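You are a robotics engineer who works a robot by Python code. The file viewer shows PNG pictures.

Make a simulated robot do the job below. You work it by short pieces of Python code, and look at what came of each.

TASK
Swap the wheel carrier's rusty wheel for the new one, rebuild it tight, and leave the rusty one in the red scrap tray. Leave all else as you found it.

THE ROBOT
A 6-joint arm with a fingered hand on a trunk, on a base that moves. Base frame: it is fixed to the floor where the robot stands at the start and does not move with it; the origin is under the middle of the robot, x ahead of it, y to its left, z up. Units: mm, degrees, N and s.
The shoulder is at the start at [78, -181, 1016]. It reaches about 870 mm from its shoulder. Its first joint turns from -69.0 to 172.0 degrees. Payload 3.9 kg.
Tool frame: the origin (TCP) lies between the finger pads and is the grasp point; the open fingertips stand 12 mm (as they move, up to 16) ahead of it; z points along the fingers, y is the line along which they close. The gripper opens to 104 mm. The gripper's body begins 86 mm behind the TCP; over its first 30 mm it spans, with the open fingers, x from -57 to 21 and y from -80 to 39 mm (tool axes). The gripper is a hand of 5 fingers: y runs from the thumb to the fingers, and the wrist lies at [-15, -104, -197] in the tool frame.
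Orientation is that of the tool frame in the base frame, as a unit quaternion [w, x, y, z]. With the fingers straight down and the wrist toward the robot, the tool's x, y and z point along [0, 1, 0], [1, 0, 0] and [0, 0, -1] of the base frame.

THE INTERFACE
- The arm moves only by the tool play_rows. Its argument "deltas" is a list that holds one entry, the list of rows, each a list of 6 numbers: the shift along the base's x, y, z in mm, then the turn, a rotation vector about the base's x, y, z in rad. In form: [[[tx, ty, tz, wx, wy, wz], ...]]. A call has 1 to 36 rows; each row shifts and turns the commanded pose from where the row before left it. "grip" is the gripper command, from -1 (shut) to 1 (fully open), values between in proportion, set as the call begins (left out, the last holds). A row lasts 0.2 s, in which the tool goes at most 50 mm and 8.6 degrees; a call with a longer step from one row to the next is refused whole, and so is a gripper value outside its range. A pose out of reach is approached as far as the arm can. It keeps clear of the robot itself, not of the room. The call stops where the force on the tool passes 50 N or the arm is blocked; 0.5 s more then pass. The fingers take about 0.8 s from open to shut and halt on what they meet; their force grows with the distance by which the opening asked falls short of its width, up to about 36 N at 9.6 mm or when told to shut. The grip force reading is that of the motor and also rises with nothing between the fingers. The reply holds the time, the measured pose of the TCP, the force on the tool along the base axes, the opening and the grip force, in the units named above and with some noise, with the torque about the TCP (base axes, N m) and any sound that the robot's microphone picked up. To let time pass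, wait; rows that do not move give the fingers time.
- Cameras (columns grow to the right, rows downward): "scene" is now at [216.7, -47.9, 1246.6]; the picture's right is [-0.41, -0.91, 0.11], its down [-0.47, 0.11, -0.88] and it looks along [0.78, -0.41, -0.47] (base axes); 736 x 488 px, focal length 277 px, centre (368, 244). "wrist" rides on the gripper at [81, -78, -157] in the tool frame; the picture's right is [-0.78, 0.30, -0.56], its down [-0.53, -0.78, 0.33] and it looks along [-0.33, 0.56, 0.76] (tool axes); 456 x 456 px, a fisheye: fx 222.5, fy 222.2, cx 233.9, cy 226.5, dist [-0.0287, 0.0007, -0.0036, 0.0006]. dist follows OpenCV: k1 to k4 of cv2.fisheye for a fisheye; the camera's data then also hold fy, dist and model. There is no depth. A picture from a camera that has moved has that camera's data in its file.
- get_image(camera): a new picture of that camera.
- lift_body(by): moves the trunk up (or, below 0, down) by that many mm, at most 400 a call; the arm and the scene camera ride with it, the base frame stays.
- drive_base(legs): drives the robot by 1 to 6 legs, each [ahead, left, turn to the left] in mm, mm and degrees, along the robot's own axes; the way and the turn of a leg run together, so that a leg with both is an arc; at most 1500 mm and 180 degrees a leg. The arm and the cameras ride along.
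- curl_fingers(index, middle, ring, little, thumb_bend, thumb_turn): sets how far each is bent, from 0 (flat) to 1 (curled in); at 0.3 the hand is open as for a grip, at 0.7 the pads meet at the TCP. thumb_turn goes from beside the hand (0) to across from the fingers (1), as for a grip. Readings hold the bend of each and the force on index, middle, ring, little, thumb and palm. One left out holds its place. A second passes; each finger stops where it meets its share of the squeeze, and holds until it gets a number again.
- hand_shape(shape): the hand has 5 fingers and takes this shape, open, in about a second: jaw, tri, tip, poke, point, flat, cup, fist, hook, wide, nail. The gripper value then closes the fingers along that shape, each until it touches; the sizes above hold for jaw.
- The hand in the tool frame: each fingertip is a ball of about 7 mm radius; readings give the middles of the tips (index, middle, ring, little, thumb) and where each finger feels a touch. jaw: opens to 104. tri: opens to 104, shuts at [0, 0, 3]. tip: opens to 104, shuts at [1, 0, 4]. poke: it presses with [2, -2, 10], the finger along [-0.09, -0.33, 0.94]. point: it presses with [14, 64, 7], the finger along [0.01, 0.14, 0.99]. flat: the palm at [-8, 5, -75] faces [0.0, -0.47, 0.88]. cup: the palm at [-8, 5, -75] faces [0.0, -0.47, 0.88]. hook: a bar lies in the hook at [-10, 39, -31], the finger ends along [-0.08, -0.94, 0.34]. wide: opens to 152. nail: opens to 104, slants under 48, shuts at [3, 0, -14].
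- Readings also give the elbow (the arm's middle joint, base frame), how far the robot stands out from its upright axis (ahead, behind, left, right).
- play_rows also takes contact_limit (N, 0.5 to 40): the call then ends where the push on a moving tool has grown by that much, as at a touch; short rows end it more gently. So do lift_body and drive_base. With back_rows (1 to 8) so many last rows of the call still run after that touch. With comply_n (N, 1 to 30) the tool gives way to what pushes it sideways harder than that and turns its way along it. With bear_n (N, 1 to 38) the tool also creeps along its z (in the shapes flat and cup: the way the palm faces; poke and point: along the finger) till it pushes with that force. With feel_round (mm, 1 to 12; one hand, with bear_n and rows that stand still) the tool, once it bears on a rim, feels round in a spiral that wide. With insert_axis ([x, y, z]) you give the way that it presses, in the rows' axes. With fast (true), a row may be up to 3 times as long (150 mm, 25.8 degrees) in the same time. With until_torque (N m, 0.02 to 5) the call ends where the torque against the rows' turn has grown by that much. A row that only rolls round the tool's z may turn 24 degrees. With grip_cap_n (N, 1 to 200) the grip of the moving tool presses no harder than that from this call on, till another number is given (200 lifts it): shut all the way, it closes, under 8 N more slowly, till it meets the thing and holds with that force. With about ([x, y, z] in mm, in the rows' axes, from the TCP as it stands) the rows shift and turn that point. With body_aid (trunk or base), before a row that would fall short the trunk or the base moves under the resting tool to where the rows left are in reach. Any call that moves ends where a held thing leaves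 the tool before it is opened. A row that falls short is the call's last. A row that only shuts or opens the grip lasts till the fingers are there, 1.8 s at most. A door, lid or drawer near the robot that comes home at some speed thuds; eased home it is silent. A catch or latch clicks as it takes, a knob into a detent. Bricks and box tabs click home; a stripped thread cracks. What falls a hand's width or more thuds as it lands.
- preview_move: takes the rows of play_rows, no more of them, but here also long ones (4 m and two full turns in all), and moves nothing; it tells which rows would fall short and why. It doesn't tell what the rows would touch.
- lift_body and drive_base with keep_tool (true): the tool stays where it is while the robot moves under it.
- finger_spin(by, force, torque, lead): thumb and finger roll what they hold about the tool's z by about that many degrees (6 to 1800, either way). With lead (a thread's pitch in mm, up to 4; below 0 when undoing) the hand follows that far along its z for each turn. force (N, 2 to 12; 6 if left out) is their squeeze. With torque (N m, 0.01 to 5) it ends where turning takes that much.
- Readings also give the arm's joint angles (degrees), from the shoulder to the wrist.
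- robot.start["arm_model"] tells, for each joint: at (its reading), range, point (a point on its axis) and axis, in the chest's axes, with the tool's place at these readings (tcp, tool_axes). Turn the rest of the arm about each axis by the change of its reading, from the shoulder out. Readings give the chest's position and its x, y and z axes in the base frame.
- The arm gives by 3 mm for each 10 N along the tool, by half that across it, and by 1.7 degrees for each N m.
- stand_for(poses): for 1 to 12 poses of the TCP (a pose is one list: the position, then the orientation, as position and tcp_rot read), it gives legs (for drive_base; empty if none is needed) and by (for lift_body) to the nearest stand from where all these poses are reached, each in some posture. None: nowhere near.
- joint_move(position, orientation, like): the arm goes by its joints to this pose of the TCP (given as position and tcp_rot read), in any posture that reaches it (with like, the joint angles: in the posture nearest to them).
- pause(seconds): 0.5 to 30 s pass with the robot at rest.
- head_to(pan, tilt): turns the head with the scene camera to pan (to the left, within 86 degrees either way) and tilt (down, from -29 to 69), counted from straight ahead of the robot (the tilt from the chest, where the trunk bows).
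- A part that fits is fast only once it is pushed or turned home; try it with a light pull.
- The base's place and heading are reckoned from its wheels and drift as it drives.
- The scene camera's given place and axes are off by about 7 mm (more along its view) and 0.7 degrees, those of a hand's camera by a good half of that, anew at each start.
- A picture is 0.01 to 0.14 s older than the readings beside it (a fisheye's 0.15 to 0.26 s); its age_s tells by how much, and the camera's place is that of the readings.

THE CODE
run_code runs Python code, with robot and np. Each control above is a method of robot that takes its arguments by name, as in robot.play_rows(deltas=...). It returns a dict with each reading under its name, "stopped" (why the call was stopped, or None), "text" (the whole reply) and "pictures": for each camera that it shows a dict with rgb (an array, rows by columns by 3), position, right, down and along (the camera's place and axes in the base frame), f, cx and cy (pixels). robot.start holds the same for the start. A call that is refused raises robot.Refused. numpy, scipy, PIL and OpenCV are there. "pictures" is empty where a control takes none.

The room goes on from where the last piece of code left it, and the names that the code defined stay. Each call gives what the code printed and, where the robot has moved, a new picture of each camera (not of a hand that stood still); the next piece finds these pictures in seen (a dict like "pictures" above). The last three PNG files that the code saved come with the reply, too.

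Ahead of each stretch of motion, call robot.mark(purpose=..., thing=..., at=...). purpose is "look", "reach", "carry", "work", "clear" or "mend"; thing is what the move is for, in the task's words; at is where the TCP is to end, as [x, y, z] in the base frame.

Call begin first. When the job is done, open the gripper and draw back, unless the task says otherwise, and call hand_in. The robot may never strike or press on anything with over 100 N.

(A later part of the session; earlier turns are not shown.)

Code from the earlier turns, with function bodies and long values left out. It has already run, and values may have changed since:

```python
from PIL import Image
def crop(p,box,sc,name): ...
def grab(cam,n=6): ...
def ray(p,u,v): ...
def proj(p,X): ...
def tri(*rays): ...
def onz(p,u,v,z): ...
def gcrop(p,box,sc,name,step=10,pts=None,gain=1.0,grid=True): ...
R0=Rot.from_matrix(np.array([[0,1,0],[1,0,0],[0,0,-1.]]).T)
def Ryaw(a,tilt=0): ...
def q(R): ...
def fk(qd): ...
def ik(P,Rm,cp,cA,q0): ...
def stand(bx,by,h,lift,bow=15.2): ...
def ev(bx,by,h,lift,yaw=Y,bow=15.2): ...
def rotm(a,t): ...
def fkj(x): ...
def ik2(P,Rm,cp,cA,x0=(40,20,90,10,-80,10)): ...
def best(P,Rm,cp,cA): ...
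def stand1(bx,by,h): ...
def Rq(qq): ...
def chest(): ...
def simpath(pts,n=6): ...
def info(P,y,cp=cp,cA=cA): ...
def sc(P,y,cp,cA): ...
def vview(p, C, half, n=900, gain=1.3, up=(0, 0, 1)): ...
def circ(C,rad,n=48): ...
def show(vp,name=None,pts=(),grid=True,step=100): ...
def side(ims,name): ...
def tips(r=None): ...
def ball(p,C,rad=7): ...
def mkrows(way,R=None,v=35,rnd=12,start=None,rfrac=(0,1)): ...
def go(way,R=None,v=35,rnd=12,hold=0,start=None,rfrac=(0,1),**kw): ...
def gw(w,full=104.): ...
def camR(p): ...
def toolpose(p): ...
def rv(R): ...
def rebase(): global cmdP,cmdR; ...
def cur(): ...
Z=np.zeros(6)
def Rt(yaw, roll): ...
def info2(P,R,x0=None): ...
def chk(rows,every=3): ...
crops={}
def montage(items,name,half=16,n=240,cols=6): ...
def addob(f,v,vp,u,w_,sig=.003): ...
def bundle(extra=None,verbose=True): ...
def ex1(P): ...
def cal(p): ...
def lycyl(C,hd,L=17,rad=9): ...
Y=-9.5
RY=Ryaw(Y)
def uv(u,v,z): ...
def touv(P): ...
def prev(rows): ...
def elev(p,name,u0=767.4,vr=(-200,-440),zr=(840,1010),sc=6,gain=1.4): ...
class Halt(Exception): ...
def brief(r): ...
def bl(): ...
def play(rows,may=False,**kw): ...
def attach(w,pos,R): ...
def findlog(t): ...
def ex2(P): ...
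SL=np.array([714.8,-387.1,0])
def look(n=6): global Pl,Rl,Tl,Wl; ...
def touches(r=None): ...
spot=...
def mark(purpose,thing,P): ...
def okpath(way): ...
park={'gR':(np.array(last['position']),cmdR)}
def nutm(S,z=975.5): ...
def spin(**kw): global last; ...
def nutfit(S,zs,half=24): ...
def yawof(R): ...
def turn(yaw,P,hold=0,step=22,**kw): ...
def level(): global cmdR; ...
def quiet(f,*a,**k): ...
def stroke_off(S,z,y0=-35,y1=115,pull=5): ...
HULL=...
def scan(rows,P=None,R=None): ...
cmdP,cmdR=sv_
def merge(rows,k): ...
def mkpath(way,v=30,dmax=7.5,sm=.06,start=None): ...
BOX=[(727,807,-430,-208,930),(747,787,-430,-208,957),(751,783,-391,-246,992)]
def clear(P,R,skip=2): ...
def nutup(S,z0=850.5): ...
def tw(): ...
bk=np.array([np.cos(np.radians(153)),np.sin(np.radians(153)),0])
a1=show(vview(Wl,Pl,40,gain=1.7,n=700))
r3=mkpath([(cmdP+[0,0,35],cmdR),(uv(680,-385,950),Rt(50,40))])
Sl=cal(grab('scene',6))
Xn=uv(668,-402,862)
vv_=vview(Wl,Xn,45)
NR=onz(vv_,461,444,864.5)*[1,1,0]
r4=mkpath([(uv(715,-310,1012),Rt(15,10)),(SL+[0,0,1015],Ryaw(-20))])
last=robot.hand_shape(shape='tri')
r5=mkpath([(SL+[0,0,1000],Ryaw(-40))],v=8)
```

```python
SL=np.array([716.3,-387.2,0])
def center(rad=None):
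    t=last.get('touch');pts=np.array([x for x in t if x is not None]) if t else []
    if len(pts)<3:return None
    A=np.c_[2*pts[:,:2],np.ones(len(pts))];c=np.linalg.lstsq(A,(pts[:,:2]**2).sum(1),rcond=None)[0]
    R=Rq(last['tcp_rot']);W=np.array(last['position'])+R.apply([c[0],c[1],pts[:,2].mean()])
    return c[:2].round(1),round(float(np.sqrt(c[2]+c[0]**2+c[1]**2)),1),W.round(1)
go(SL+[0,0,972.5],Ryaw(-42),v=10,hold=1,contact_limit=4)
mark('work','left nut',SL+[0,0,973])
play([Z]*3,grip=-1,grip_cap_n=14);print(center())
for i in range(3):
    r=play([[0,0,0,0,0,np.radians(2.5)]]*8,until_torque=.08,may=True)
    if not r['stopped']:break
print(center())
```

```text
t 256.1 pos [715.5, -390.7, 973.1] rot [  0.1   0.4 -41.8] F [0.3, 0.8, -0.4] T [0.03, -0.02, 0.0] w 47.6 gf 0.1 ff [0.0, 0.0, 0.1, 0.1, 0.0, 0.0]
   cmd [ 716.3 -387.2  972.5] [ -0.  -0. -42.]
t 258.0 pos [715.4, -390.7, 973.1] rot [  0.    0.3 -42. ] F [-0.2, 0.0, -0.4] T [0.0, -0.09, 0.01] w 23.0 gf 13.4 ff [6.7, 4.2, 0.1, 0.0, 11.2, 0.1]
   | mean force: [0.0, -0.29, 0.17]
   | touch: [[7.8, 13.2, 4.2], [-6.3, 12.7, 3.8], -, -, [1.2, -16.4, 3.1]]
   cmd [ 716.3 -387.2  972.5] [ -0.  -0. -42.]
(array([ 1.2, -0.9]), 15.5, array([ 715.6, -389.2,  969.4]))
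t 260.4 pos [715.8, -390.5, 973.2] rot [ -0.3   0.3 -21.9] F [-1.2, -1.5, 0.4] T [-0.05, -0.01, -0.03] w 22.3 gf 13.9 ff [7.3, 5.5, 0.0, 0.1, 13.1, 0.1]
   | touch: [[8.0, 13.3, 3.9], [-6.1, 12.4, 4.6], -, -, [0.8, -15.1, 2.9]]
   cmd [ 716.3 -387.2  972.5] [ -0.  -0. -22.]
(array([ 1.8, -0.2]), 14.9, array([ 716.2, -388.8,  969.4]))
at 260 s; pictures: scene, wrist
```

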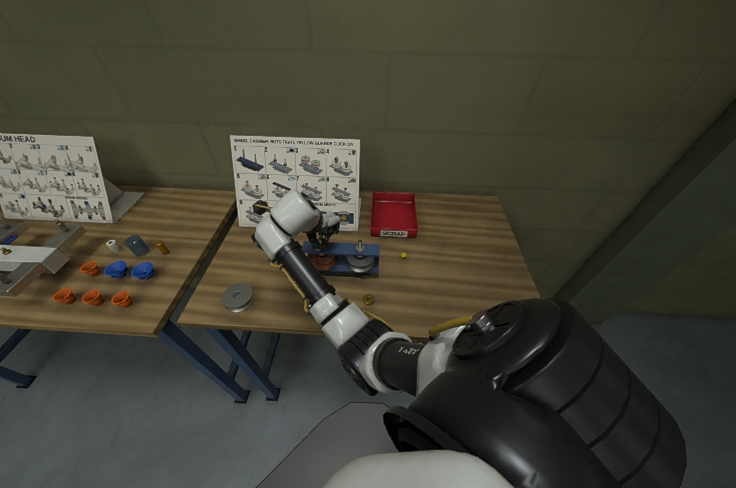

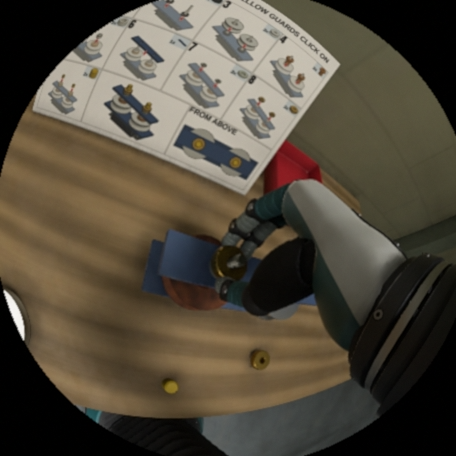

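```python
SL=np.array([716.2,-387.6,0])
turnedL=157
quiet(turn,115,SL+[0,0,973.1]);print(center(),last['contact_force'],last['torque'])
def stroke(S,z,y0,y1,dz,cap=9,hold=1,**kw):
    play([Z],grip=gw(42),may=True)
    turn(y0,S+[0,0,z])
    play([Z],grip=-1,grip_cap_n=cap);c0=center()
    r=turn(y1,S+[0,0,z+dz],hold=hold,may=True,**kw)
    return r,c0
for i in range(7):
    z=972.5+turnedL/360*1.5
    r,c0=quiet(stroke,SL,z,-42,115,.65);turnedL+=157
    print(turnedL,c0,center(),r['position'],'F',r['contact_force'],'T',r['torque'][2],r['stopped'])
    if r['stopped']:break
look(6);nutfit(SL,[978,981,984])
```

```text
(array([ 1.7, -0.1]), 15.3, array([ 714.7, -388. ,  969. ])) [4.7, 4.1, 1.4] [0.04, 0.0, 0.01]
314 (array([-1. , -0.7]), 15.3, array([ 712.8, -388.3,  969.1])) (array([-1.4,  0.2]), 15.2, array([ 715.8, -387.7,  970.6])) [714.6, -388.5, 974.0] F [-1.0, 1.4, -1.4] T -0.02 None
471 (array([ 1.6, -1.8]), 14.9, array([ 714. , -386.6,  970.6])) (array([ 2.8, -1.1]), 15.7, array([ 714. , -387.7,  970.5])) [716.1, -385.6, 974.2] F [3.2, 2.5, 0.5] T -0.04 None
628 (array([1.6, 0.4]), 15.9, array([ 714.4, -387.1,  971.4])) (array([-0.7,  0.3]), 15.5, array([ 715.8, -388.5,  972.1])) [715.3, -389.1, 975.7] F [0.6, -0.3, 1.3] T -0.03 None
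785 (array([ 1.8, -0.8]), 15.3, array([ 716.8, -385.8,  971.2])) (array([1.1, 0.2]), 15.3, array([ 715.2, -387.3,  973. ])) [716.3, -387.0, 976.8] F [2.5, 2.5, 0.1] T -0.04 None
942 (array([-0.4, -0.6]), 15.4, array([ 714. , -388.7,  972.7])) (array([-0.5, -0.6]), 15.8, array([ 715.4, -387.7,  974.1])) [714.7, -387.3, 977.7] F [-0.9, 1.2, 2.8] T -0.05 None
1099 (array([ 0.4, -1.2]), 15.4, array([ 714.6, -388.7,  974. ])) (array([ 2.8, -0.5]), 14.9, array([ 712.9, -388.3,  974.5])) [715.2, -386.6, 978.2] F [3.0, 4.2, 1.0] T -0.03 None
1256 (array([ 2.1, -1.7]), 15.6, array([ 714.6, -387.9,  973.3])) (array([ 1. , -0.7]), 15.3, array([ 714.3, -386.9,  974.4])) [714.8, -385.8, 978.1] F [2.3, 2.4, -1.4] T -0.04 None
at 318 s; pictures: scene, wrist, a.png
```

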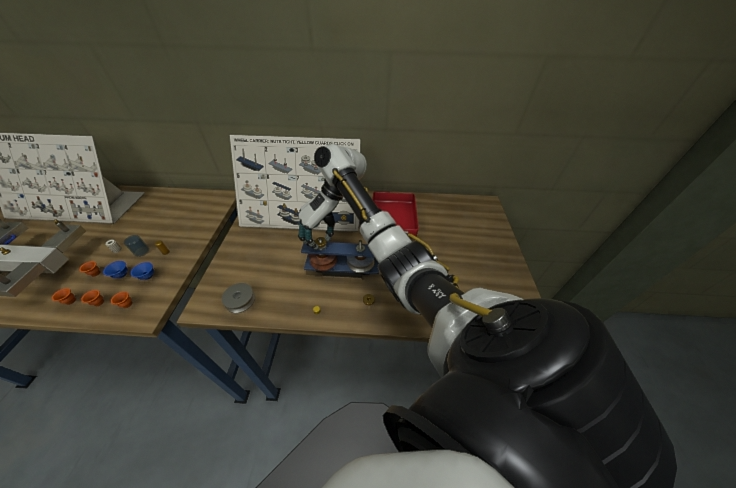

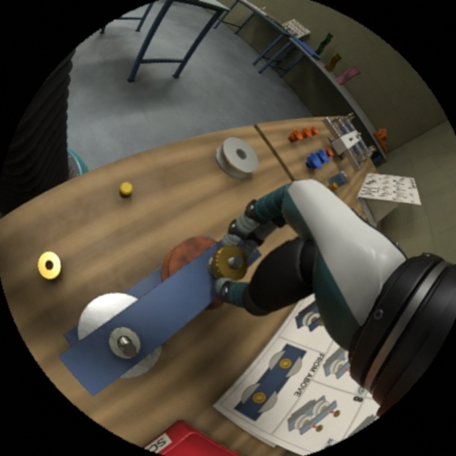

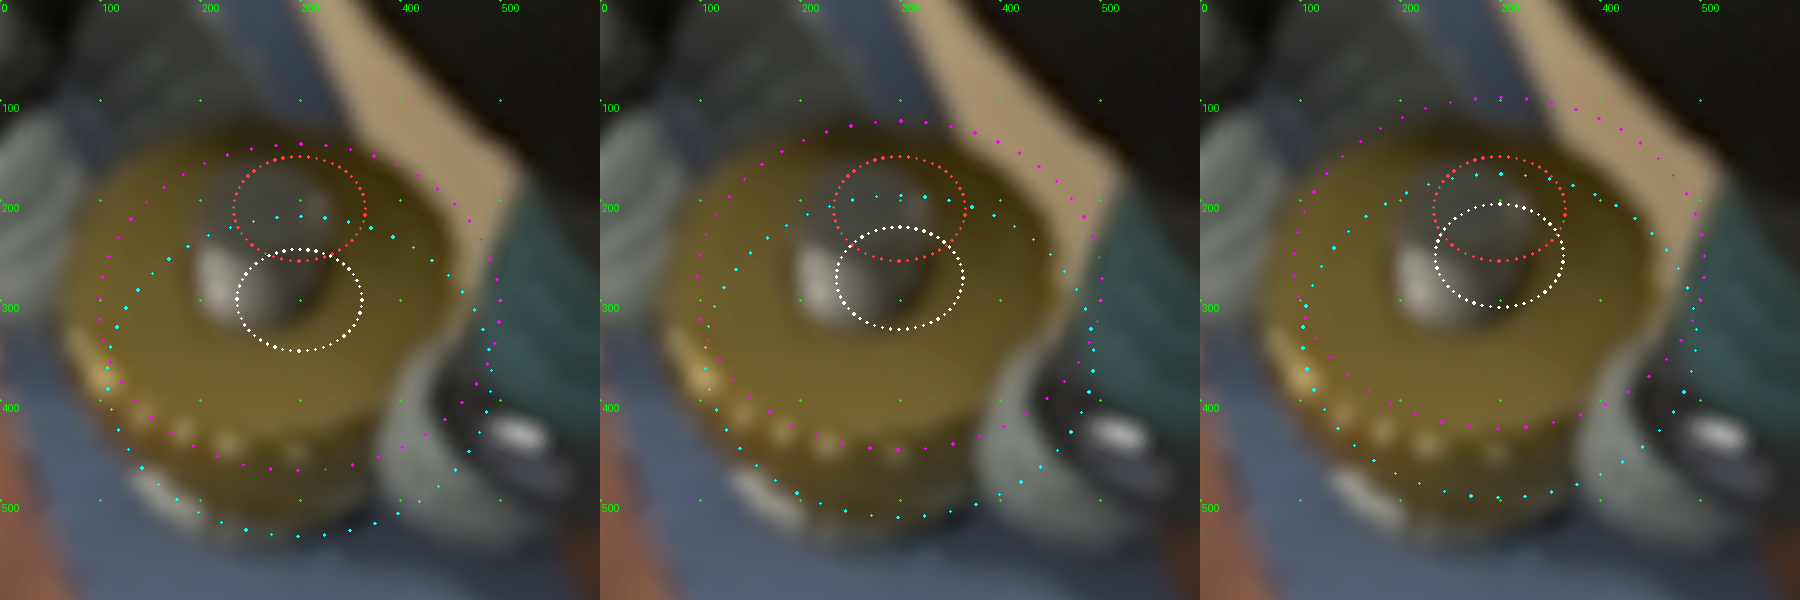

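```python
SL=np.array([714.7,-387.6,0])
for i in range(3):
    z=972.3+min(turnedL,1440)/360*1.5
    r,c0=quiet(stroke,SL,z,-42,115,.65,cap=10);turnedL+=157
    print(turnedL,c0,center(),r['position'],'F',r['contact_force'],'T',r['torque'][2],r['stopped'])
    if turnedL<1500: continue
    r=play([[0,0,1.5,0,0,0]]*4,contact_limit=3,may=True)
    if not r['stopped']:break
print(center(),tw())
look(6);nutfit(SL,[981,984,987])
```

```text
1413 (array([4.1, 1.3]), 15.8, array([ 716.5, -386.2,  972.9])) (array([2.1, 0.4]), 15.1, array([ 713.4, -387.6,  974.5])) [715.4, -387.1, 978.3] F [6.3, 1.7, 1.1] T -0.02 None
1570 (array([0.4, 0.7]), 15.6, array([ 714.9, -388.8,  975.9])) (array([-1.6,  0.7]), 15.2, array([ 715.5, -387.1,  976.7])) [714.4, -388.4, 980.0] F [3.8, 0.1, 0.4] T 0.0 None
t 335.8 pos [713.5, -387.7, 984.1] rot [ -0.2  -0.4 115.4] F [4.8, 1.1, -2.1] T [0.01, 0.05, -0.04] w 22.9 gf 10.2 ff [3.7, 5.4, 0.0, 0.0, 9.5, 0.0]
   | touch: [[6.6, 13.9, 4.0], [-7.3, 13.4, 3.9], -, -, [-0.4, -14.2, 3.0]]
   cmd [ 714.7 -387.6  984.8] [ -0.   0. 115.]
(array([0.1, 0.6]), 14.8, array([ 713.2, -387.2,  980.5])) [array([ 754.4, -257. ,  980.1]), array([ 766. , -249.4,  980.3]), None, None, array([ 776.2, -276. ,  981.1])]
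at 336 s; pictures: scene, wrist, a.png
```

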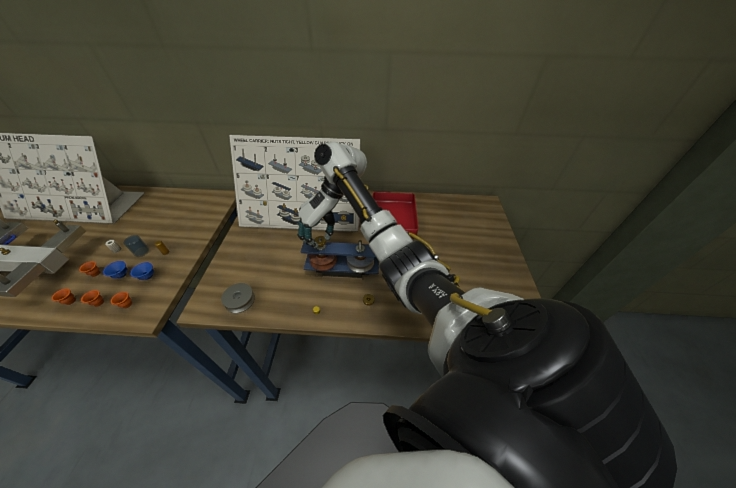

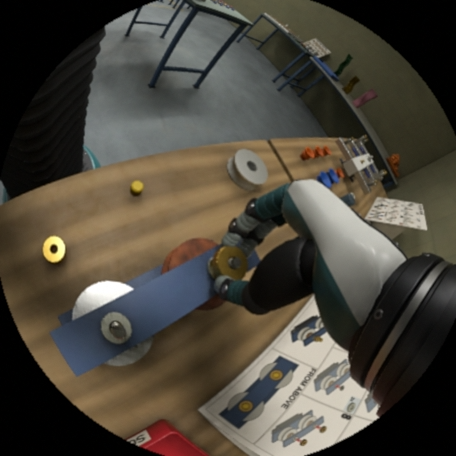

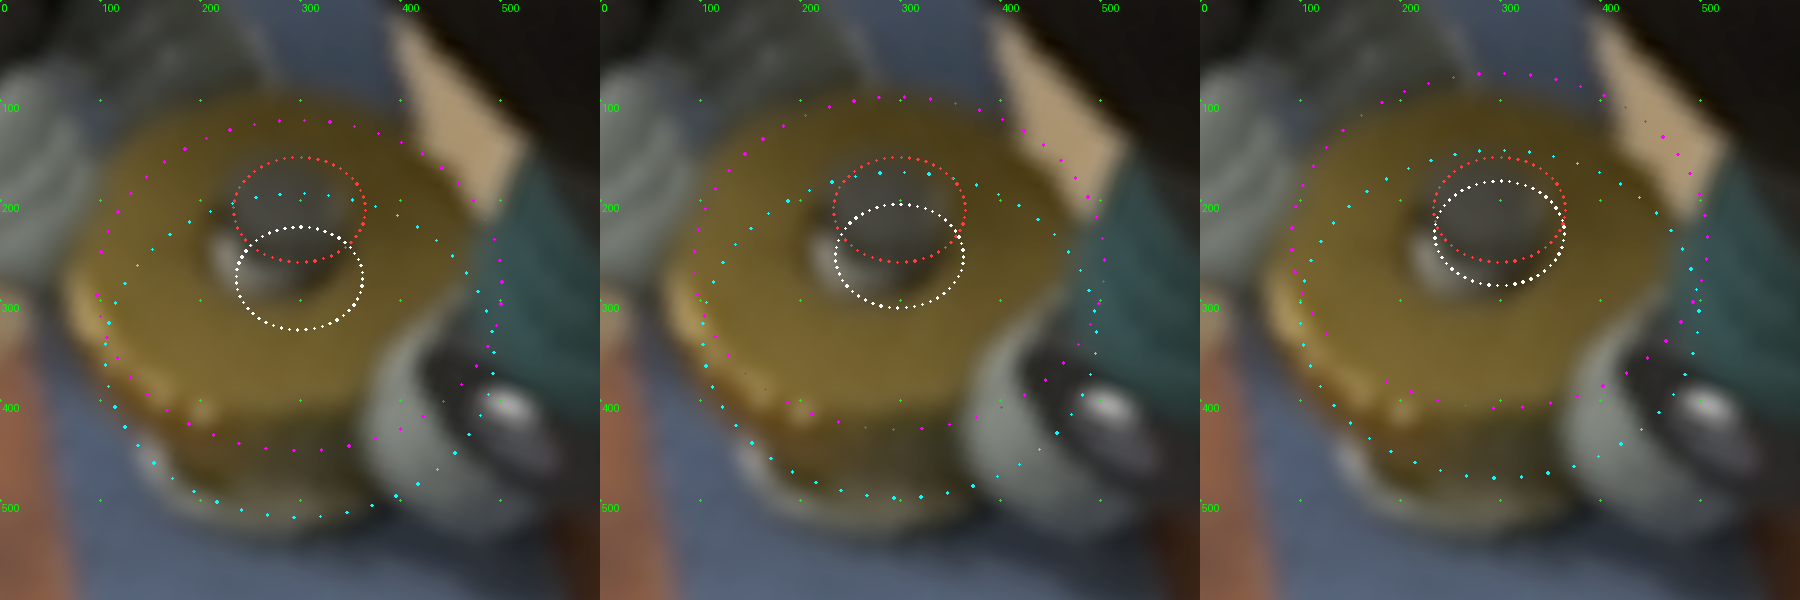

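```python
spot['nL']=uv(666,-293,0);P=spot['nL'];mark('carry','left nut',P+[0,0,863])
play([[.7,0,3,0,0,0]]*2+[[0,0,4,0,0,0]]*5+[Z],contact_limit=5);print(center(),last['fingertips'])
look(4);Cn=Pl+Rl.apply([0,0,-1]);show(vview(Wl,Pl,40),'a.png',bl()+[circ(Cn,16),circ(Cn-[0,0,10],16)])
```

```text
t 337.6 pos [714.9, -388.3, 1011.7] rot [ -0.4  -0.2 115.2] F [0.6, -0.4, 0.1] T [-0.01, -0.02, 0.02] w 23.0 gf 10.3 ff [5.3, 4.9, 0.0, 0.1, 9.4, 0.1]
   | touch: [[7.1, 13.9, 3.3], [-6.8, 14.0, 4.0], -, -, [-0.6, -14.5, 2.7]]
   cmd [ 716.1 -387.6 1010.8] [ -0.   0. 115.]
(array([0.1, 0.6]), 15.1, array([ 714.6, -387.8, 1008.4])) [[9.4, 17.7, 4.7], [-8.3, 18.1, 3.7], [-25.8, -5.9, -66.0], [-37.6, -4.9, -70.8], [1.5, -19.8, 2.8]]
at 338 s; pictures: scene, wrist, a.png
```

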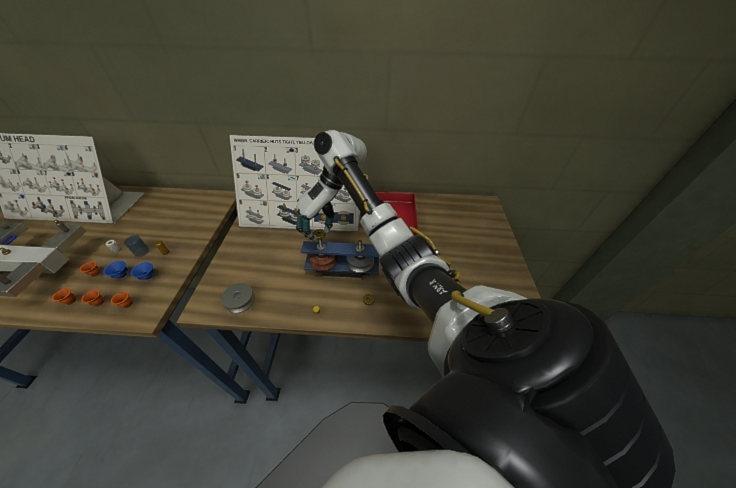

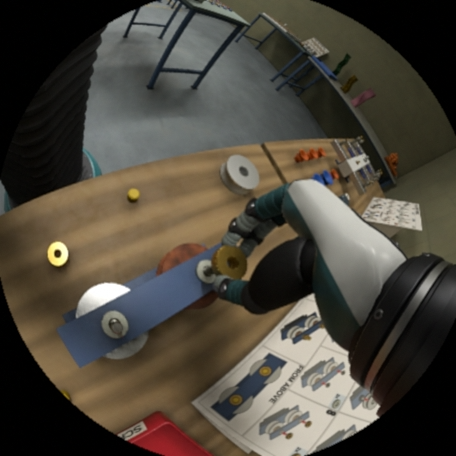

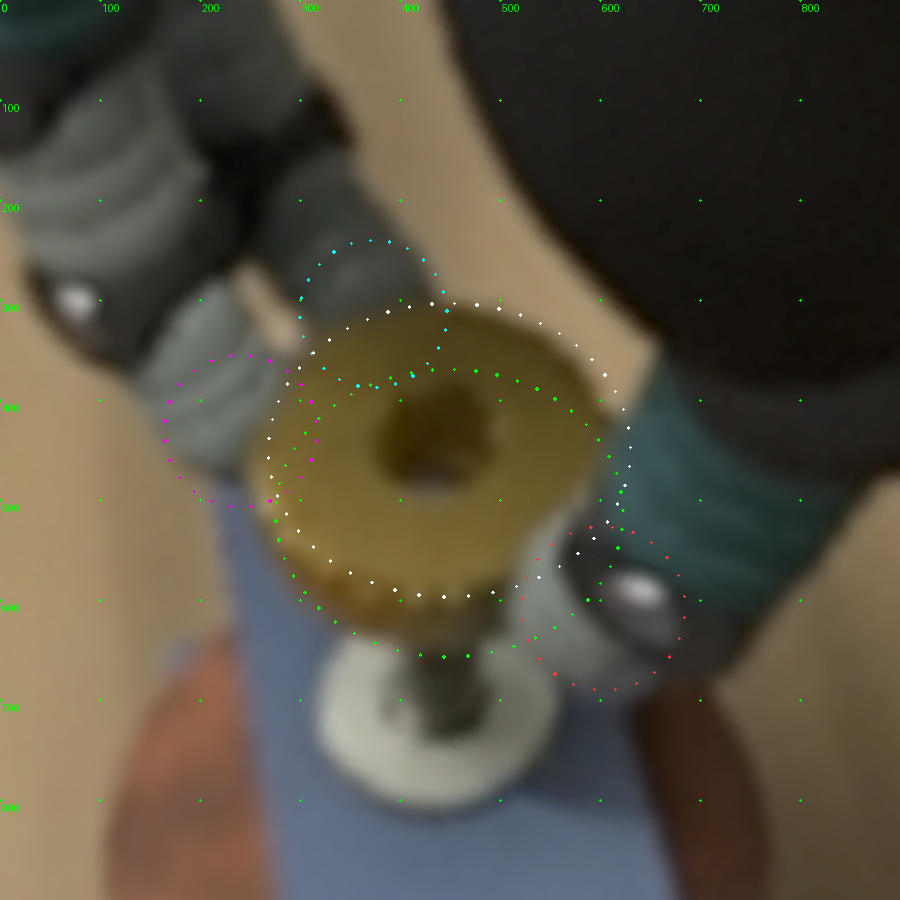

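```python
r6=mkpath([(uv(735,-272,1015),Ryaw(90)),(uv(672,-290,985),Ryaw(45)),(P+[0,0,900],Ryaw(25)),(P+[0,0,873],Ryaw(25))],v=30);print(scan(r6));chk(r6,0)
play(r6)
play([[0,0,-1.5,0,0,0]]*10,contact_limit=1.5,may=True);print(center())
park['nL']=(np.array(last['position']),cmdR,center())
```

```text
[34. -0.]
rows 16 margin 8 sv 79 end [ -3.   7. 109.  -2. -70.  16.]
t 341.9 pos [607.5, -400.8, 874.6] rot [-0.3  0.5 25.4] F [-0.2, 0.6, -0.5] T [0.03, 0.01, -0.01] w 23.1 gf 9.8 ff [5.3, 5.8, 0.1, 0.0, 9.6, 0.0]
   | touch: [[6.1, 14.4, 4.6], [-8.2, 14.4, 3.9], -, -, [-1.6, -14.6, 2.5]]
   cmd [ 608.5 -398.9  873. ] [ 0.  0. 25.]
t 344.1 pos [608.2, -398.5, 863.9] rot [-0.3  0.5 25.4] F [-0.1, -0.7, 0.1] T [-0.03, 0.02, 0.0] w 23.1 gf 10.1 ff [5.5, 5.9, 0.1, 0.0, 10.0, 0.0]
   | touch: [[5.6, 14.5, 4.5], [-8.3, 14.6, 4.2], -, -, [-0.9, -15.0, 2.7]]
   | stopped in row 8: the force on the tool changed by as much as was asked; the commanded pose now lies on the row's line, as far along as the tool got
   cmd [ 608.2 -398.5  863.9] [-0.33  0.49 25.42]
(array([-1.5,  0.6]), 15.6, array([ 609.3, -399.6,  860.1]))
at 344 s; pictures: scene, wrist
```

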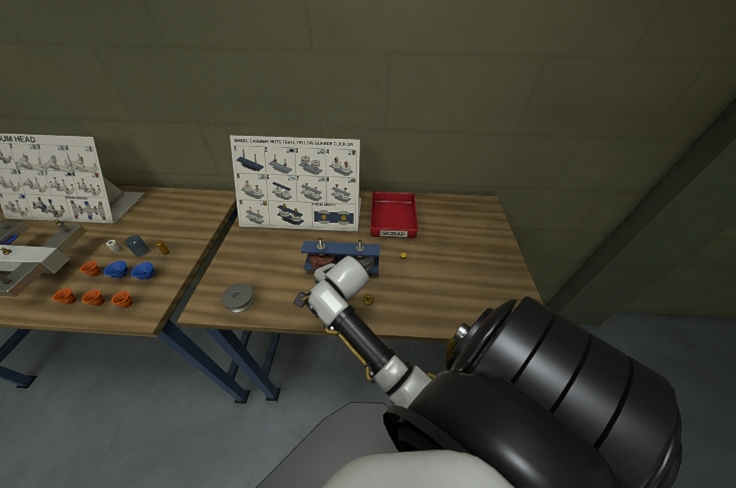

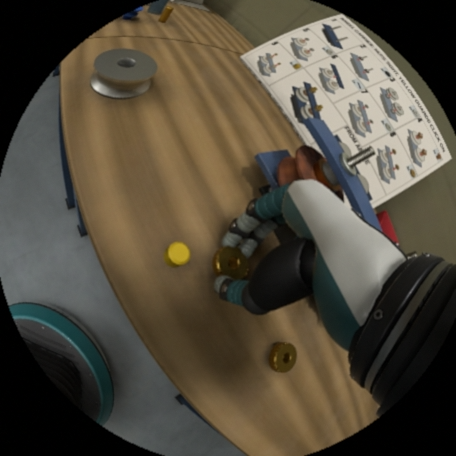

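```python
SR=np.array([696.5,-495.8,0]);MID=(SL+SR)/2
def clear(P,R,skip=2):
    out=[]
    for c,rr in HULL[skip:]:
        u,v,z=touv(P+R.apply(c))
        d1=np.hypot(max(567-u,0),max(z-851,0))-rr
        ds=[np.linalg.norm([max(a-u,0,u-b),max(c0-v,0,v-c1),max(z-h,0)]) for a,b,c0,c1,h in BOX]
        ds+=[np.hypot(max(np.hypot(u-cu,v-cv)-cr,0),max(z-h,0)) for cu,cv,cr,h in CYL]
        out.append((d1,min(ds)-rr))
    out=np.array(out);return out.min(0).round(0),out.argmin(0)+skip
uL,vL,_=touv(SL);uR,vR,_=touv(SR);print(uL,vL,uR,vR)
BOX=[(738,799,-430,-208,891),(748,789,-430,-208,957)];CYL=[(uL,vL,40,929),(uR,vR,40,929),(uL,vL,5,992),(uR,vR,5,992)]
mark('clear','left nut',cmdP+[0,0,60])
play([[0,0,.5,0,0,0]]*3,grip=gw(46),may=True)
mark('reach','top plate',MID+[0,0,955])
r7=mkpath([(cmdP+[0,0,50],cmdR),(uv(672,-305,985),Ryaw(10)),(uv(735,-318,1012),RY),(MID+[0,0,1005],RY),(MID+[0,0,985],RY)],v=30);print(scan(r7));chk(r7,0)
play(r7[:4]);play(r7[4:]+[Z]*2,grip=gw(56));print(last['fingertips'])
look(6)
def rect(C,yaw,L=220,Wd=40,z=956):
    a=np.array([np.cos(np.radians(yaw)),np.sin(np.radians(yaw)),0]);b=np.array([-a[1],a[0],0]);C=np.array([C[0],C[1],z])
    t=np.linspace(-1,1,56)[:,None];t2=np.linspace(-1,1,11)[:,None]
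    return np.vstack([C+a*Wd/2+t*b*L/2,C-a*Wd/2+t*b*L/2,C+b*L/2+t2*a*Wd/2,C-b*L/2+t2*a*Wd/2])
def washm(S,z=962): return np.vstack([circ(S+[0,0,z],12),circ(S+[0,0,z+28],5,20)])
show(vview(Wl,MID+[0,0,960],110,n=1200),'a.png',[rect(MID,Y),washm(SL),washm(SR)]+bl())
```

```text
768.9 -264.3 768.8 -374.0
t 345.9 pos [606.6, -400.0, 866.6] rot [-0.1  0.4 25. ] F [0.1, 0.4, -0.2] T [-0.03, 0.02, -0.01] w 45.9 gf 0.0 ff [0.0, 0.1, 0.0, 0.0, 0.0, 0.1]
   cmd [ 608.2 -398.5  865.4] [-0.33  0.49 25.42]
[34. 17.]
rows 11 margin 17 sv 96 end [ 16.  15. 103. -12. -93.  43.]
t 347.0 pos [610.2, -407.3, 949.3] rot [ 0.2 -0.1 17.7] F [-0.8, 0.0, -0.2] T [-0.01, -0.01, 0.02] w 45.9 gf 0.0 ff [0.0, 0.0, 0.1, 0.0, 0.0, 0.0]
   cmd [ 610.3 -404.9  949.2] [-0.17  0.25 17.92]
t 349.5 pos [705.8, -443.1, 985.3] rot [ 0.3 -0.5 -9.7] F [-0.2, 0.6, 0.8] T [0.04, 0.01, -0.02] w 54.5 gf 0.1 ff [0.0, 0.1, 0.0, 0.1, 0.0, 0.0]
   | mean force: [-0.31, -0.06, -0.2]
   cmd [ 705.6 -441.7  985. ] [ 0.  -0.  -9.5]
[[8.8, 35.1, 3.7], [-8.9, 34.4, 4.0], [-25.2, -6.9, -56.2], [-36.4, -7.9, -61.9], [-0.4, -36.1, 2.7]]
at 350 s; pictures: scene, wrist, a.png
```

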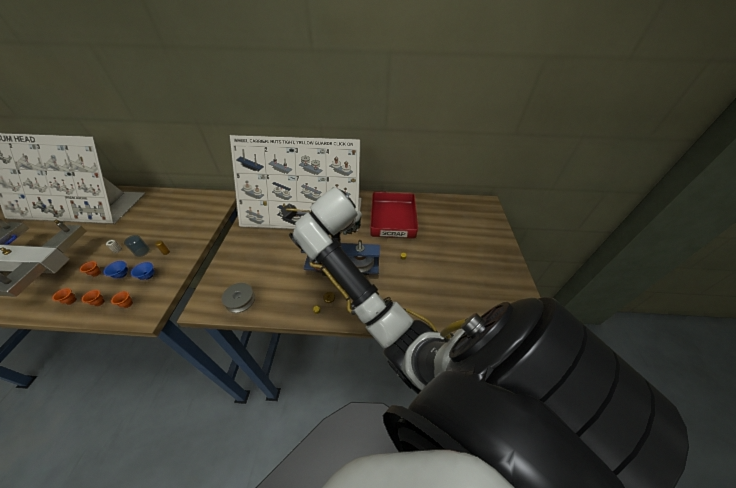

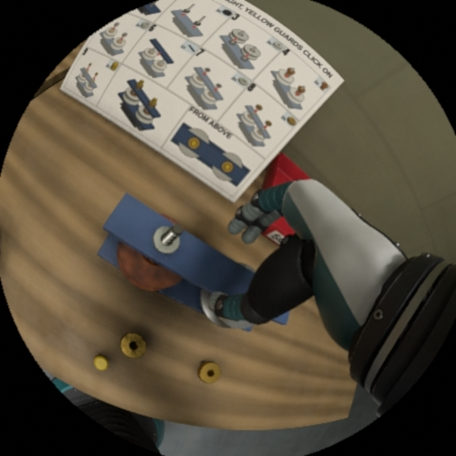

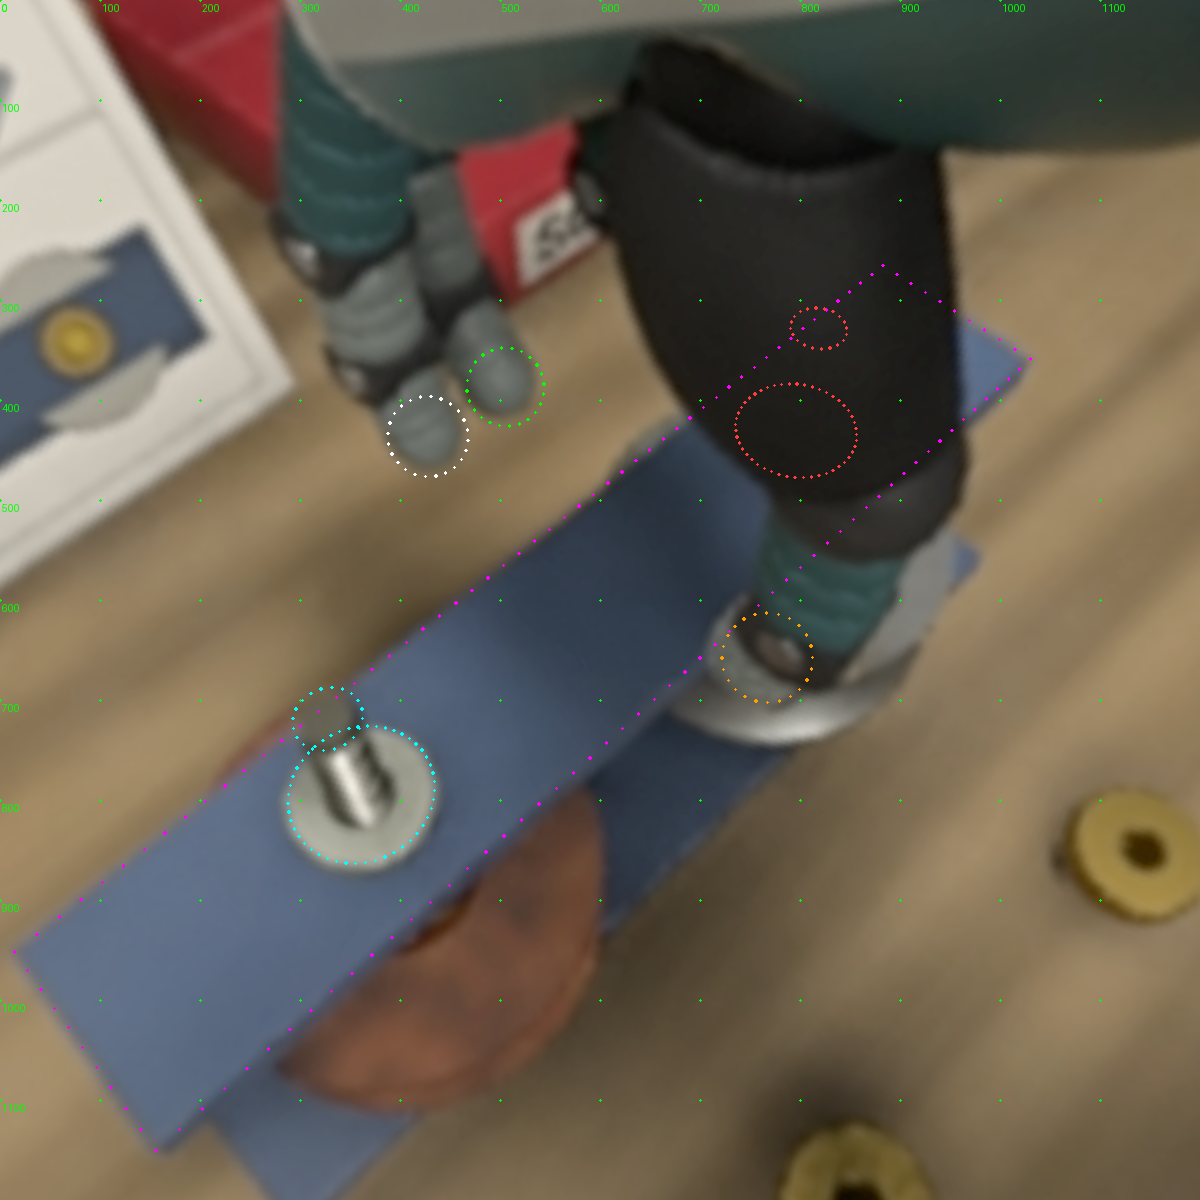

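```python
go(MID+[0,0,954.5],RY,v=10,hold=1,contact_limit=3)
play([Z]*4,grip=-1,grip_cap_n=20);print(last['fingertips'],tw())
look(8);Wplate0=Wl
show(vview(Wl,MID+[0,0,955],60,n=1000),'a.png',[rect(MID,Y),rect(MID,Y,z=948),washm(SL)]+bl())
```

```text
t 351.4 pos [704.9, -444.0, 954.5] rot [ 0.3 -0.5 -9.7] F [-0.4, -0.8, 0.2] T [0.04, 0.01, 0.03] w 54.5 gf 0.1 ff [0.0, 0.0, 0.1, 0.0, 0.0, 0.0]
   cmd [ 705.6 -441.7  954.5] [ 0.  -0.  -9.5]
t 353.6 pos [704.2, -444.1, 955.3] rot [ 0.3 -0.5 -9.7] F [1.9, 0.2, -0.7] T [-0.02, -0.03, 0.01] w 33.4 gf 20.2 ff [10.6, 8.6, 0.0, 0.0, 17.7, 0.0]
   | mean force: [0.99, -0.01, 0.03]
   | touch: [[8.3, 19.7, 4.9], [-9.1, 19.7, 4.6], -, -, [0.3, -19.8, 3.1]]
   cmd [ 705.6 -441.7  954.5] [ 0.  -0.  -9.5]
[[7.8, 23.7, 3.2], [-8.6, 24.9, 4.2], [-25.2, -5.9, -63.8], [-35.8, -6.6, -69.3], [0.3, -25.2, 3.3]] [array([ 787.6, -313.5,  950.6]), array([ 787.6, -330.9,  950.8]), None, None, array([ 748.1, -321.4,  952. ])]
at 354 s; pictures: scene, wrist, a.png
```

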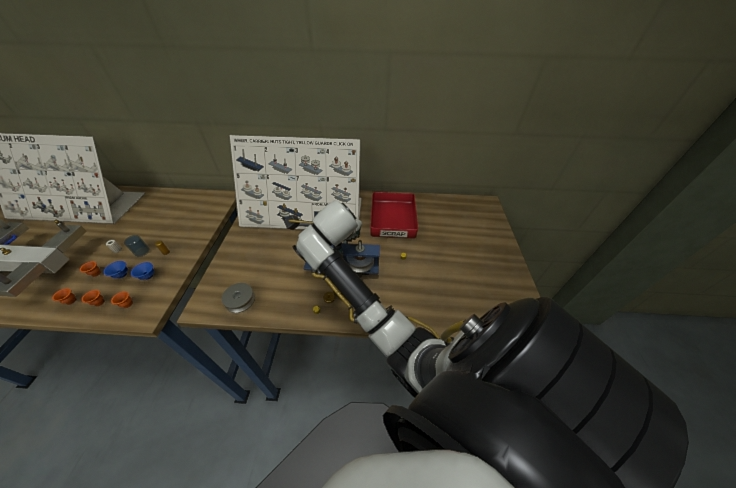

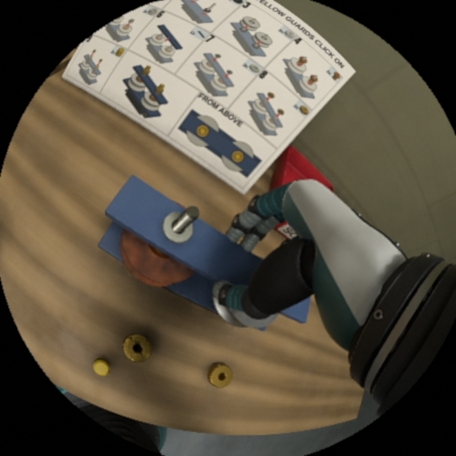

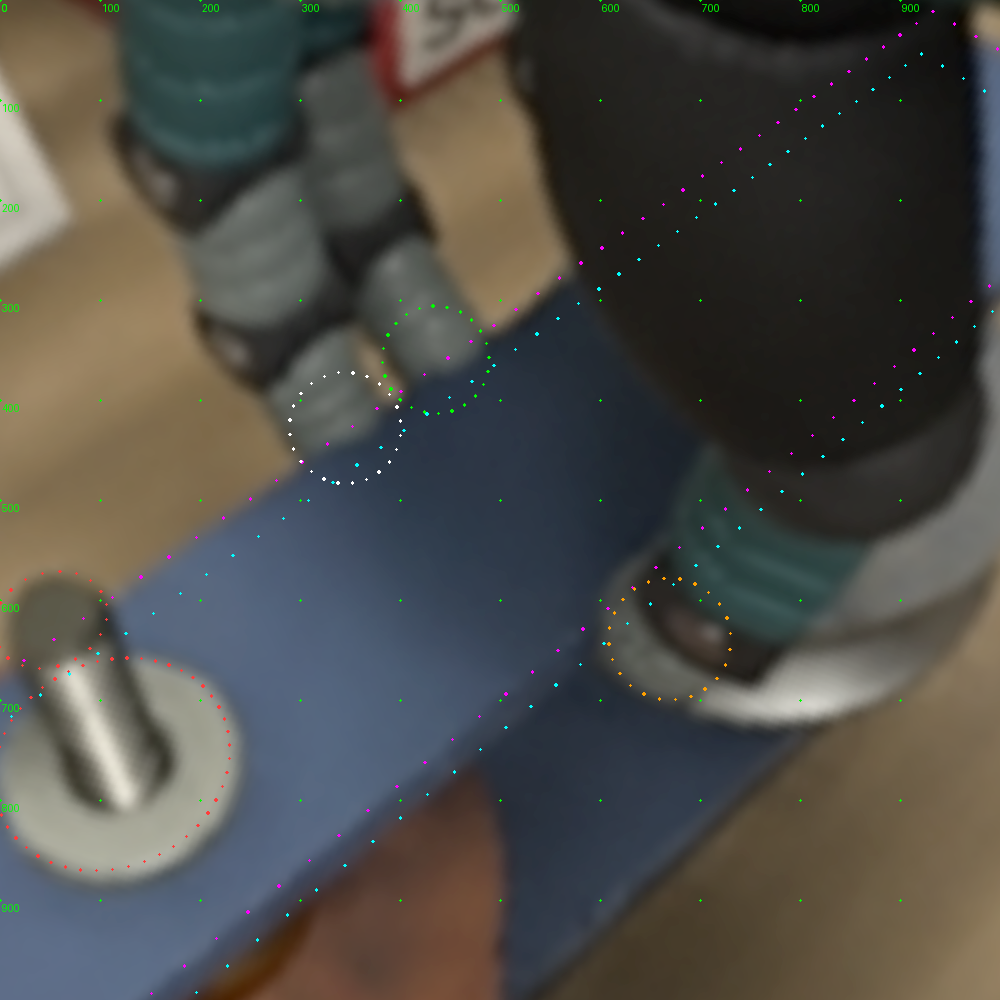

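```python
plate_grip=(cmdP.copy(),cmdR,last['position'],last['tcp_rot'])
mark('carry','top plate',uv(666,-348,872))
play([[0,0,2,0,0,0]]*4+[Z]*3);print(tw())
play([[0,0,4,0,0,0]]*11+[Z]*2,contact_limit=5,may=True);print(tw())
look(8);Wplate1=Wl;dz=Pl[2]-955.3
show(vview(Wl,MID+[0,0,955+dz],110,n=1200),'a.png',[rect(MID,Y,z=956+dz),washm(SL,962+dz)[:48],washm(SL)[48:]]+bl())
```

```text
t 355.2 pos [705.5, -442.7, 962.1] rot [ 0.2 -0.2 -9.7] F [0.5, 0.1, -5.7] T [0.0, -0.01, -0.02] w 33.2 gf 19.9 ff [9.4, 8.3, 0.0, 0.1, 17.7, 0.0]
   | mean force: [-0.3, -0.02, -5.32]
   | touch: [[7.8, 19.4, 4.0], [-7.9, 20.3, 3.9], -, -, [0.3, -19.9, 3.0]]
   cmd [ 705.6 -441.7  962.5] [ 0.  -0.  -9.5]
[array([ 788.3, -312.4,  958.2]), array([ 789.2, -328.1,  958.2]), None, None, array([ 749. , -319.8,  959. ])]
t 358.1 pos [703.8, -442.9, 1007.3] rot [ 0.2 -0.2 -9.7] F [0.2, 0.3, -6.5] T [-0.02, 0.0, 0.0] w 32.7 gf 19.8 ff [9.8, 8.6, 0.0, 0.0, 18.3, 0.1]
   | mean force: [0.3, -0.03, -5.44]
   | touch: [[7.4, 20.4, 4.6], [-8.5, 20.7, 3.7], -, -, [0.7, -20.1, 4.1]]
   cmd [ 705.6 -441.7 1006.5] [ 0.  -0.  -9.5]
[array([ 787.7, -313.3, 1002.8]), array([ 787.9, -329.2, 1003.6]), None, None, array([ 747.2, -319.9, 1003.1])]
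at 358 s; pictures: scene, wrist, a.png
```

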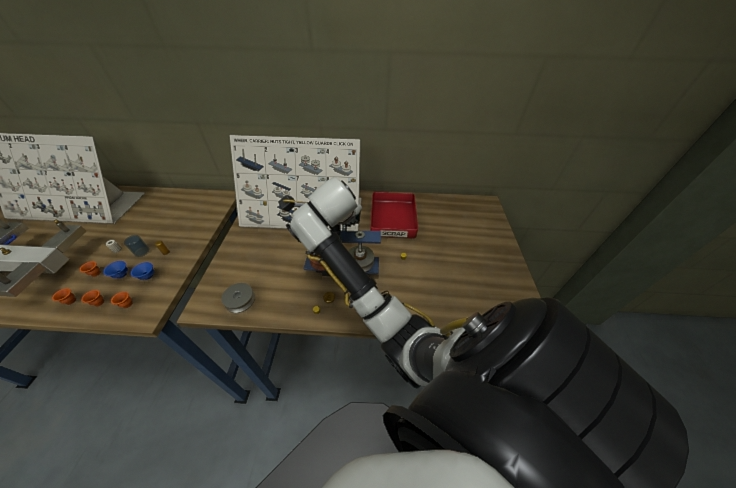

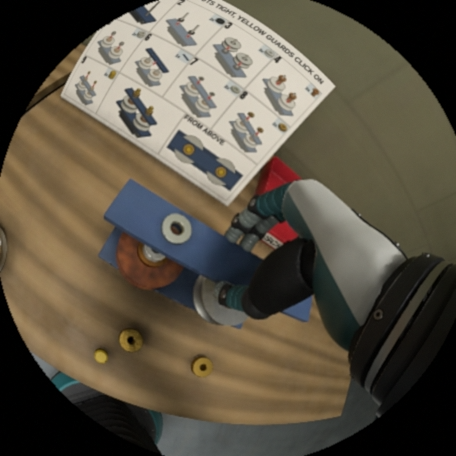

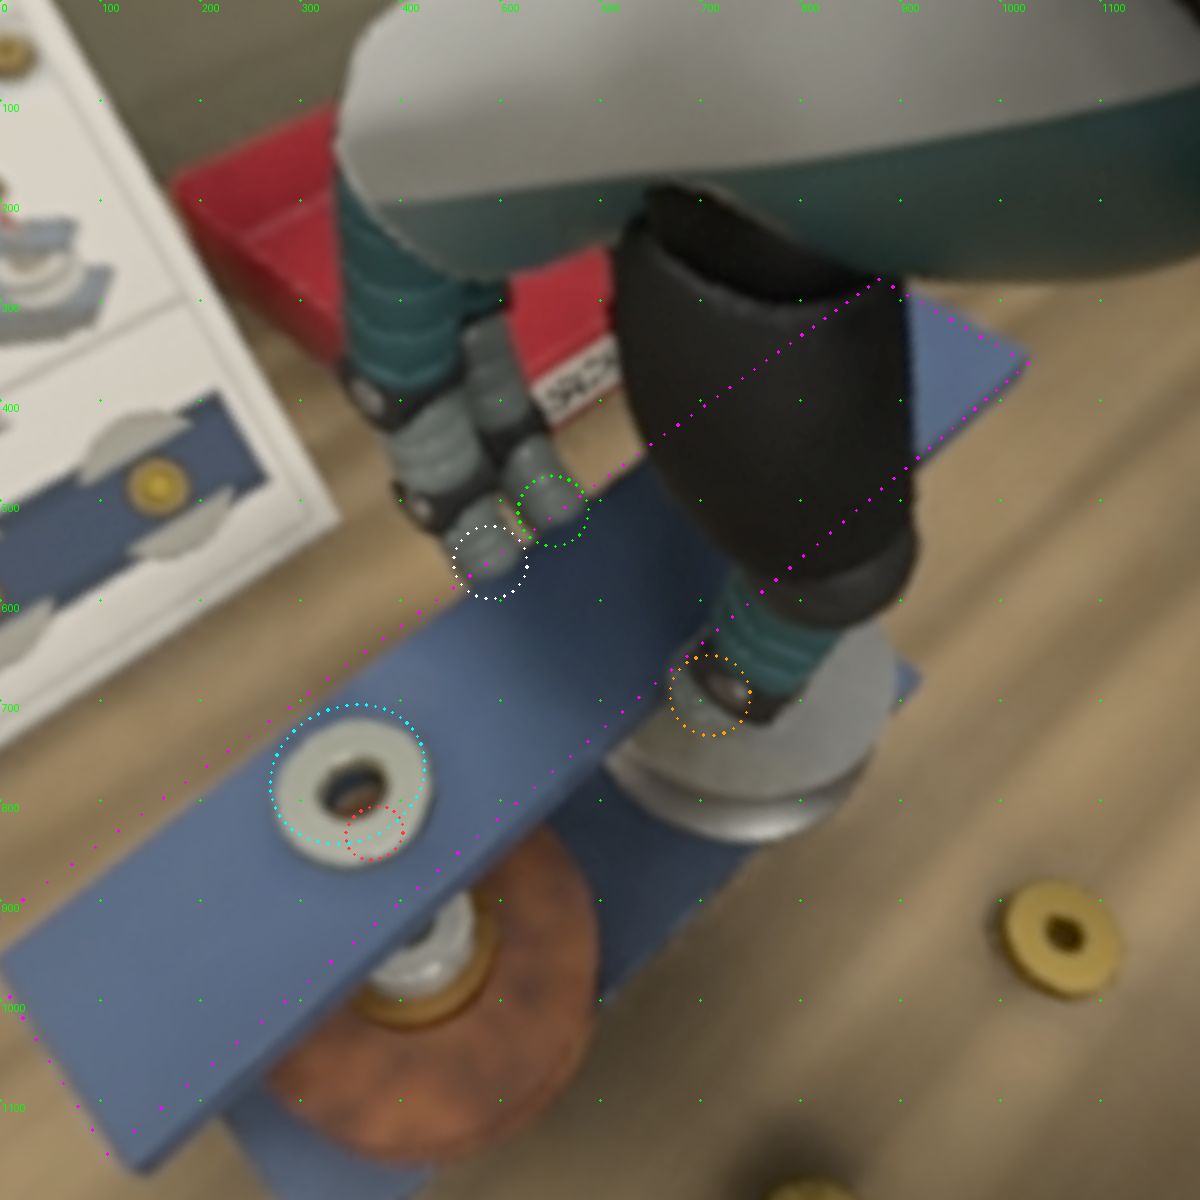

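```python
def toolview(W,Ct=(0,0,0),half=110,n=900,gain=1.3):
    w=cal(attach(W['raw'],np.zeros(3),R0));return vview(w,R0.apply(Ct),half,n=n,gain=gain)
a0=toolview(Wplate0);a1=toolview(Wplate1)
mix=np.stack([a0['rgb'].mean(2),a1['rgb'].mean(2),a1['rgb'].mean(2)],2).astype(np.uint8);Image.fromarray(mix).save('a.png')
montage([('nL',Wl,park['nL'][2][2]*[1,1,0]+[0,0,864.5]),('nR',Wl,NR+[0,0,864.5]),('nL0',Wplate0,park['nL'][2][2]*[1,1,0]+[0,0,864.5]),('nR0',Wplate0,NR+[0,0,864.5])],'b.png',half=24,n=360,cols=4)
```

```text
at 358 s; pictures: a.png, b.png
```

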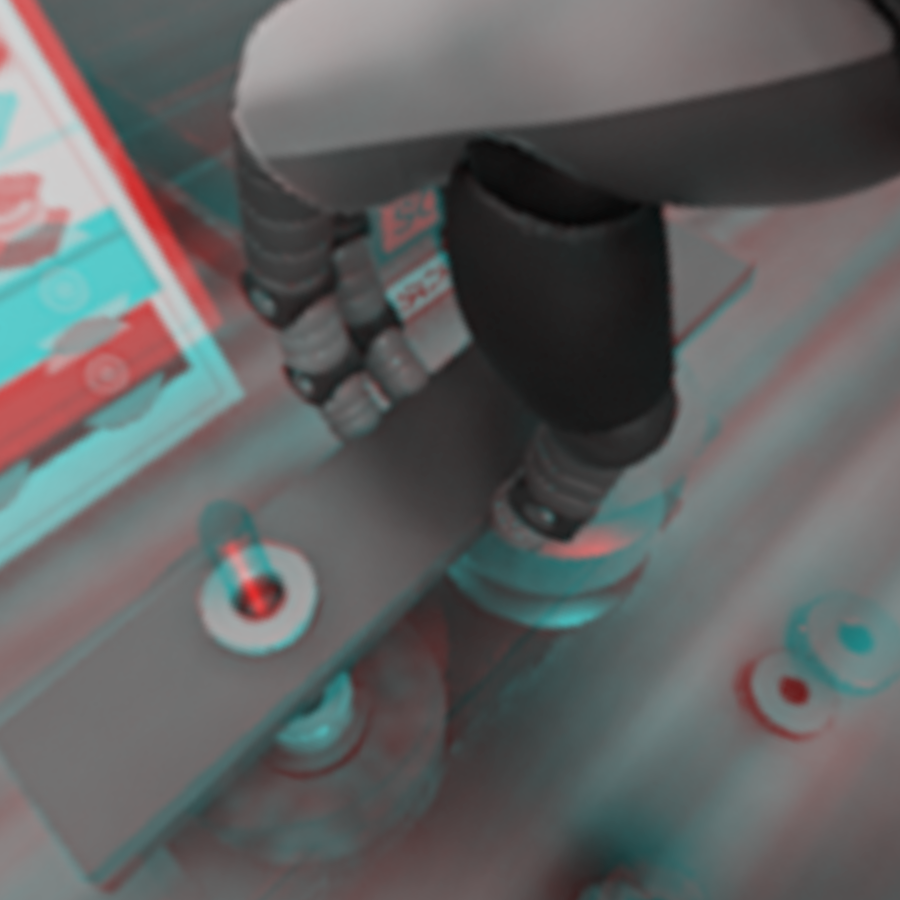

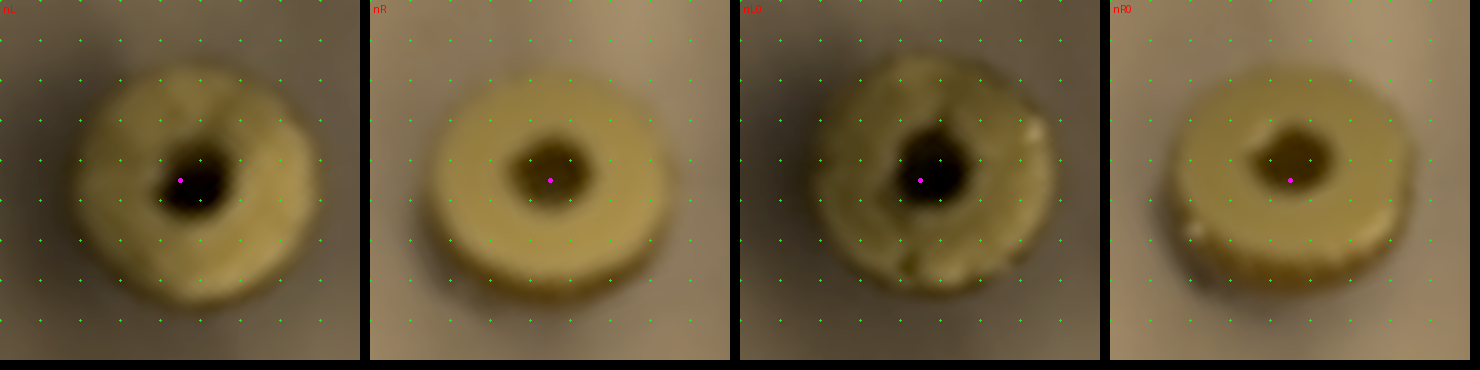

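```python
nL=(onz(crops['nL'],195,182,864.5)+onz(crops['nL0'],194,168,864.5))/2;nR=(onz(crops['nR'],181,172,864.5)+onz(crops['nR0'],184,160,864.5))/2
print(touv(nL),touv(nR));PM=(nL+nR)/2*[1,1,0]
go([cmdP+[0,0,3],PM+[0,0,1008],PM+[0,0,881]],RY,v=20,rnd=35)
play([[0,0,-1.2,0,0,0]]*14,contact_limit=4.5,may=True);print(tw())
```

```text
[ 664.8 -293.4  864.5] [ 665.2 -404.8  864.5]
t 361.8 pos [597.8, -457.3, 882.2] rot [ 0.2 -0.2 -9.7] F [0.8, 0.3, -5.1] T [0.01, -0.01, -0.04] w 32.0 gf 20.3 ff [9.8, 8.5, 0.0, 0.0, 18.1, 0.0]
   | touch: [[9.1, 19.9, 3.7], [-9.5, 20.3, 3.6], -, -, [1.0, -19.7, 3.2]]
   cmd [ 598.3 -454.1  881. ] [-0.  -0.  -9.5]
t 364.3 pos [597.1, -455.0, 874.3] rot [ 0.2 -0.2 -9.8] F [0.0, -1.0, -4.0] T [0.04, 0.0, 0.0] w 32.0 gf 19.9 ff [9.8, 9.2, 0.0, 0.0, 18.8, 0.0]
   | touch: [[7.9, 19.4, 4.5], [-9.2, 19.9, 4.3], -, -, [-1.4, -19.5, 3.5]]
   | stopped in row 10: the force on the tool changed by as much as was asked; the commanded pose now lies on the row's line, as far along as the tool got
   cmd [ 597.1 -455.   874.3] [ 0.24 -0.24 -9.82]
[array([ 683.5, -342.4,  869.9]), array([ 683.9, -359.5,  870. ]), None, None, array([ 644.5, -351.5,  870.7])]
at 364 s; pictures: scene, wrist
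```

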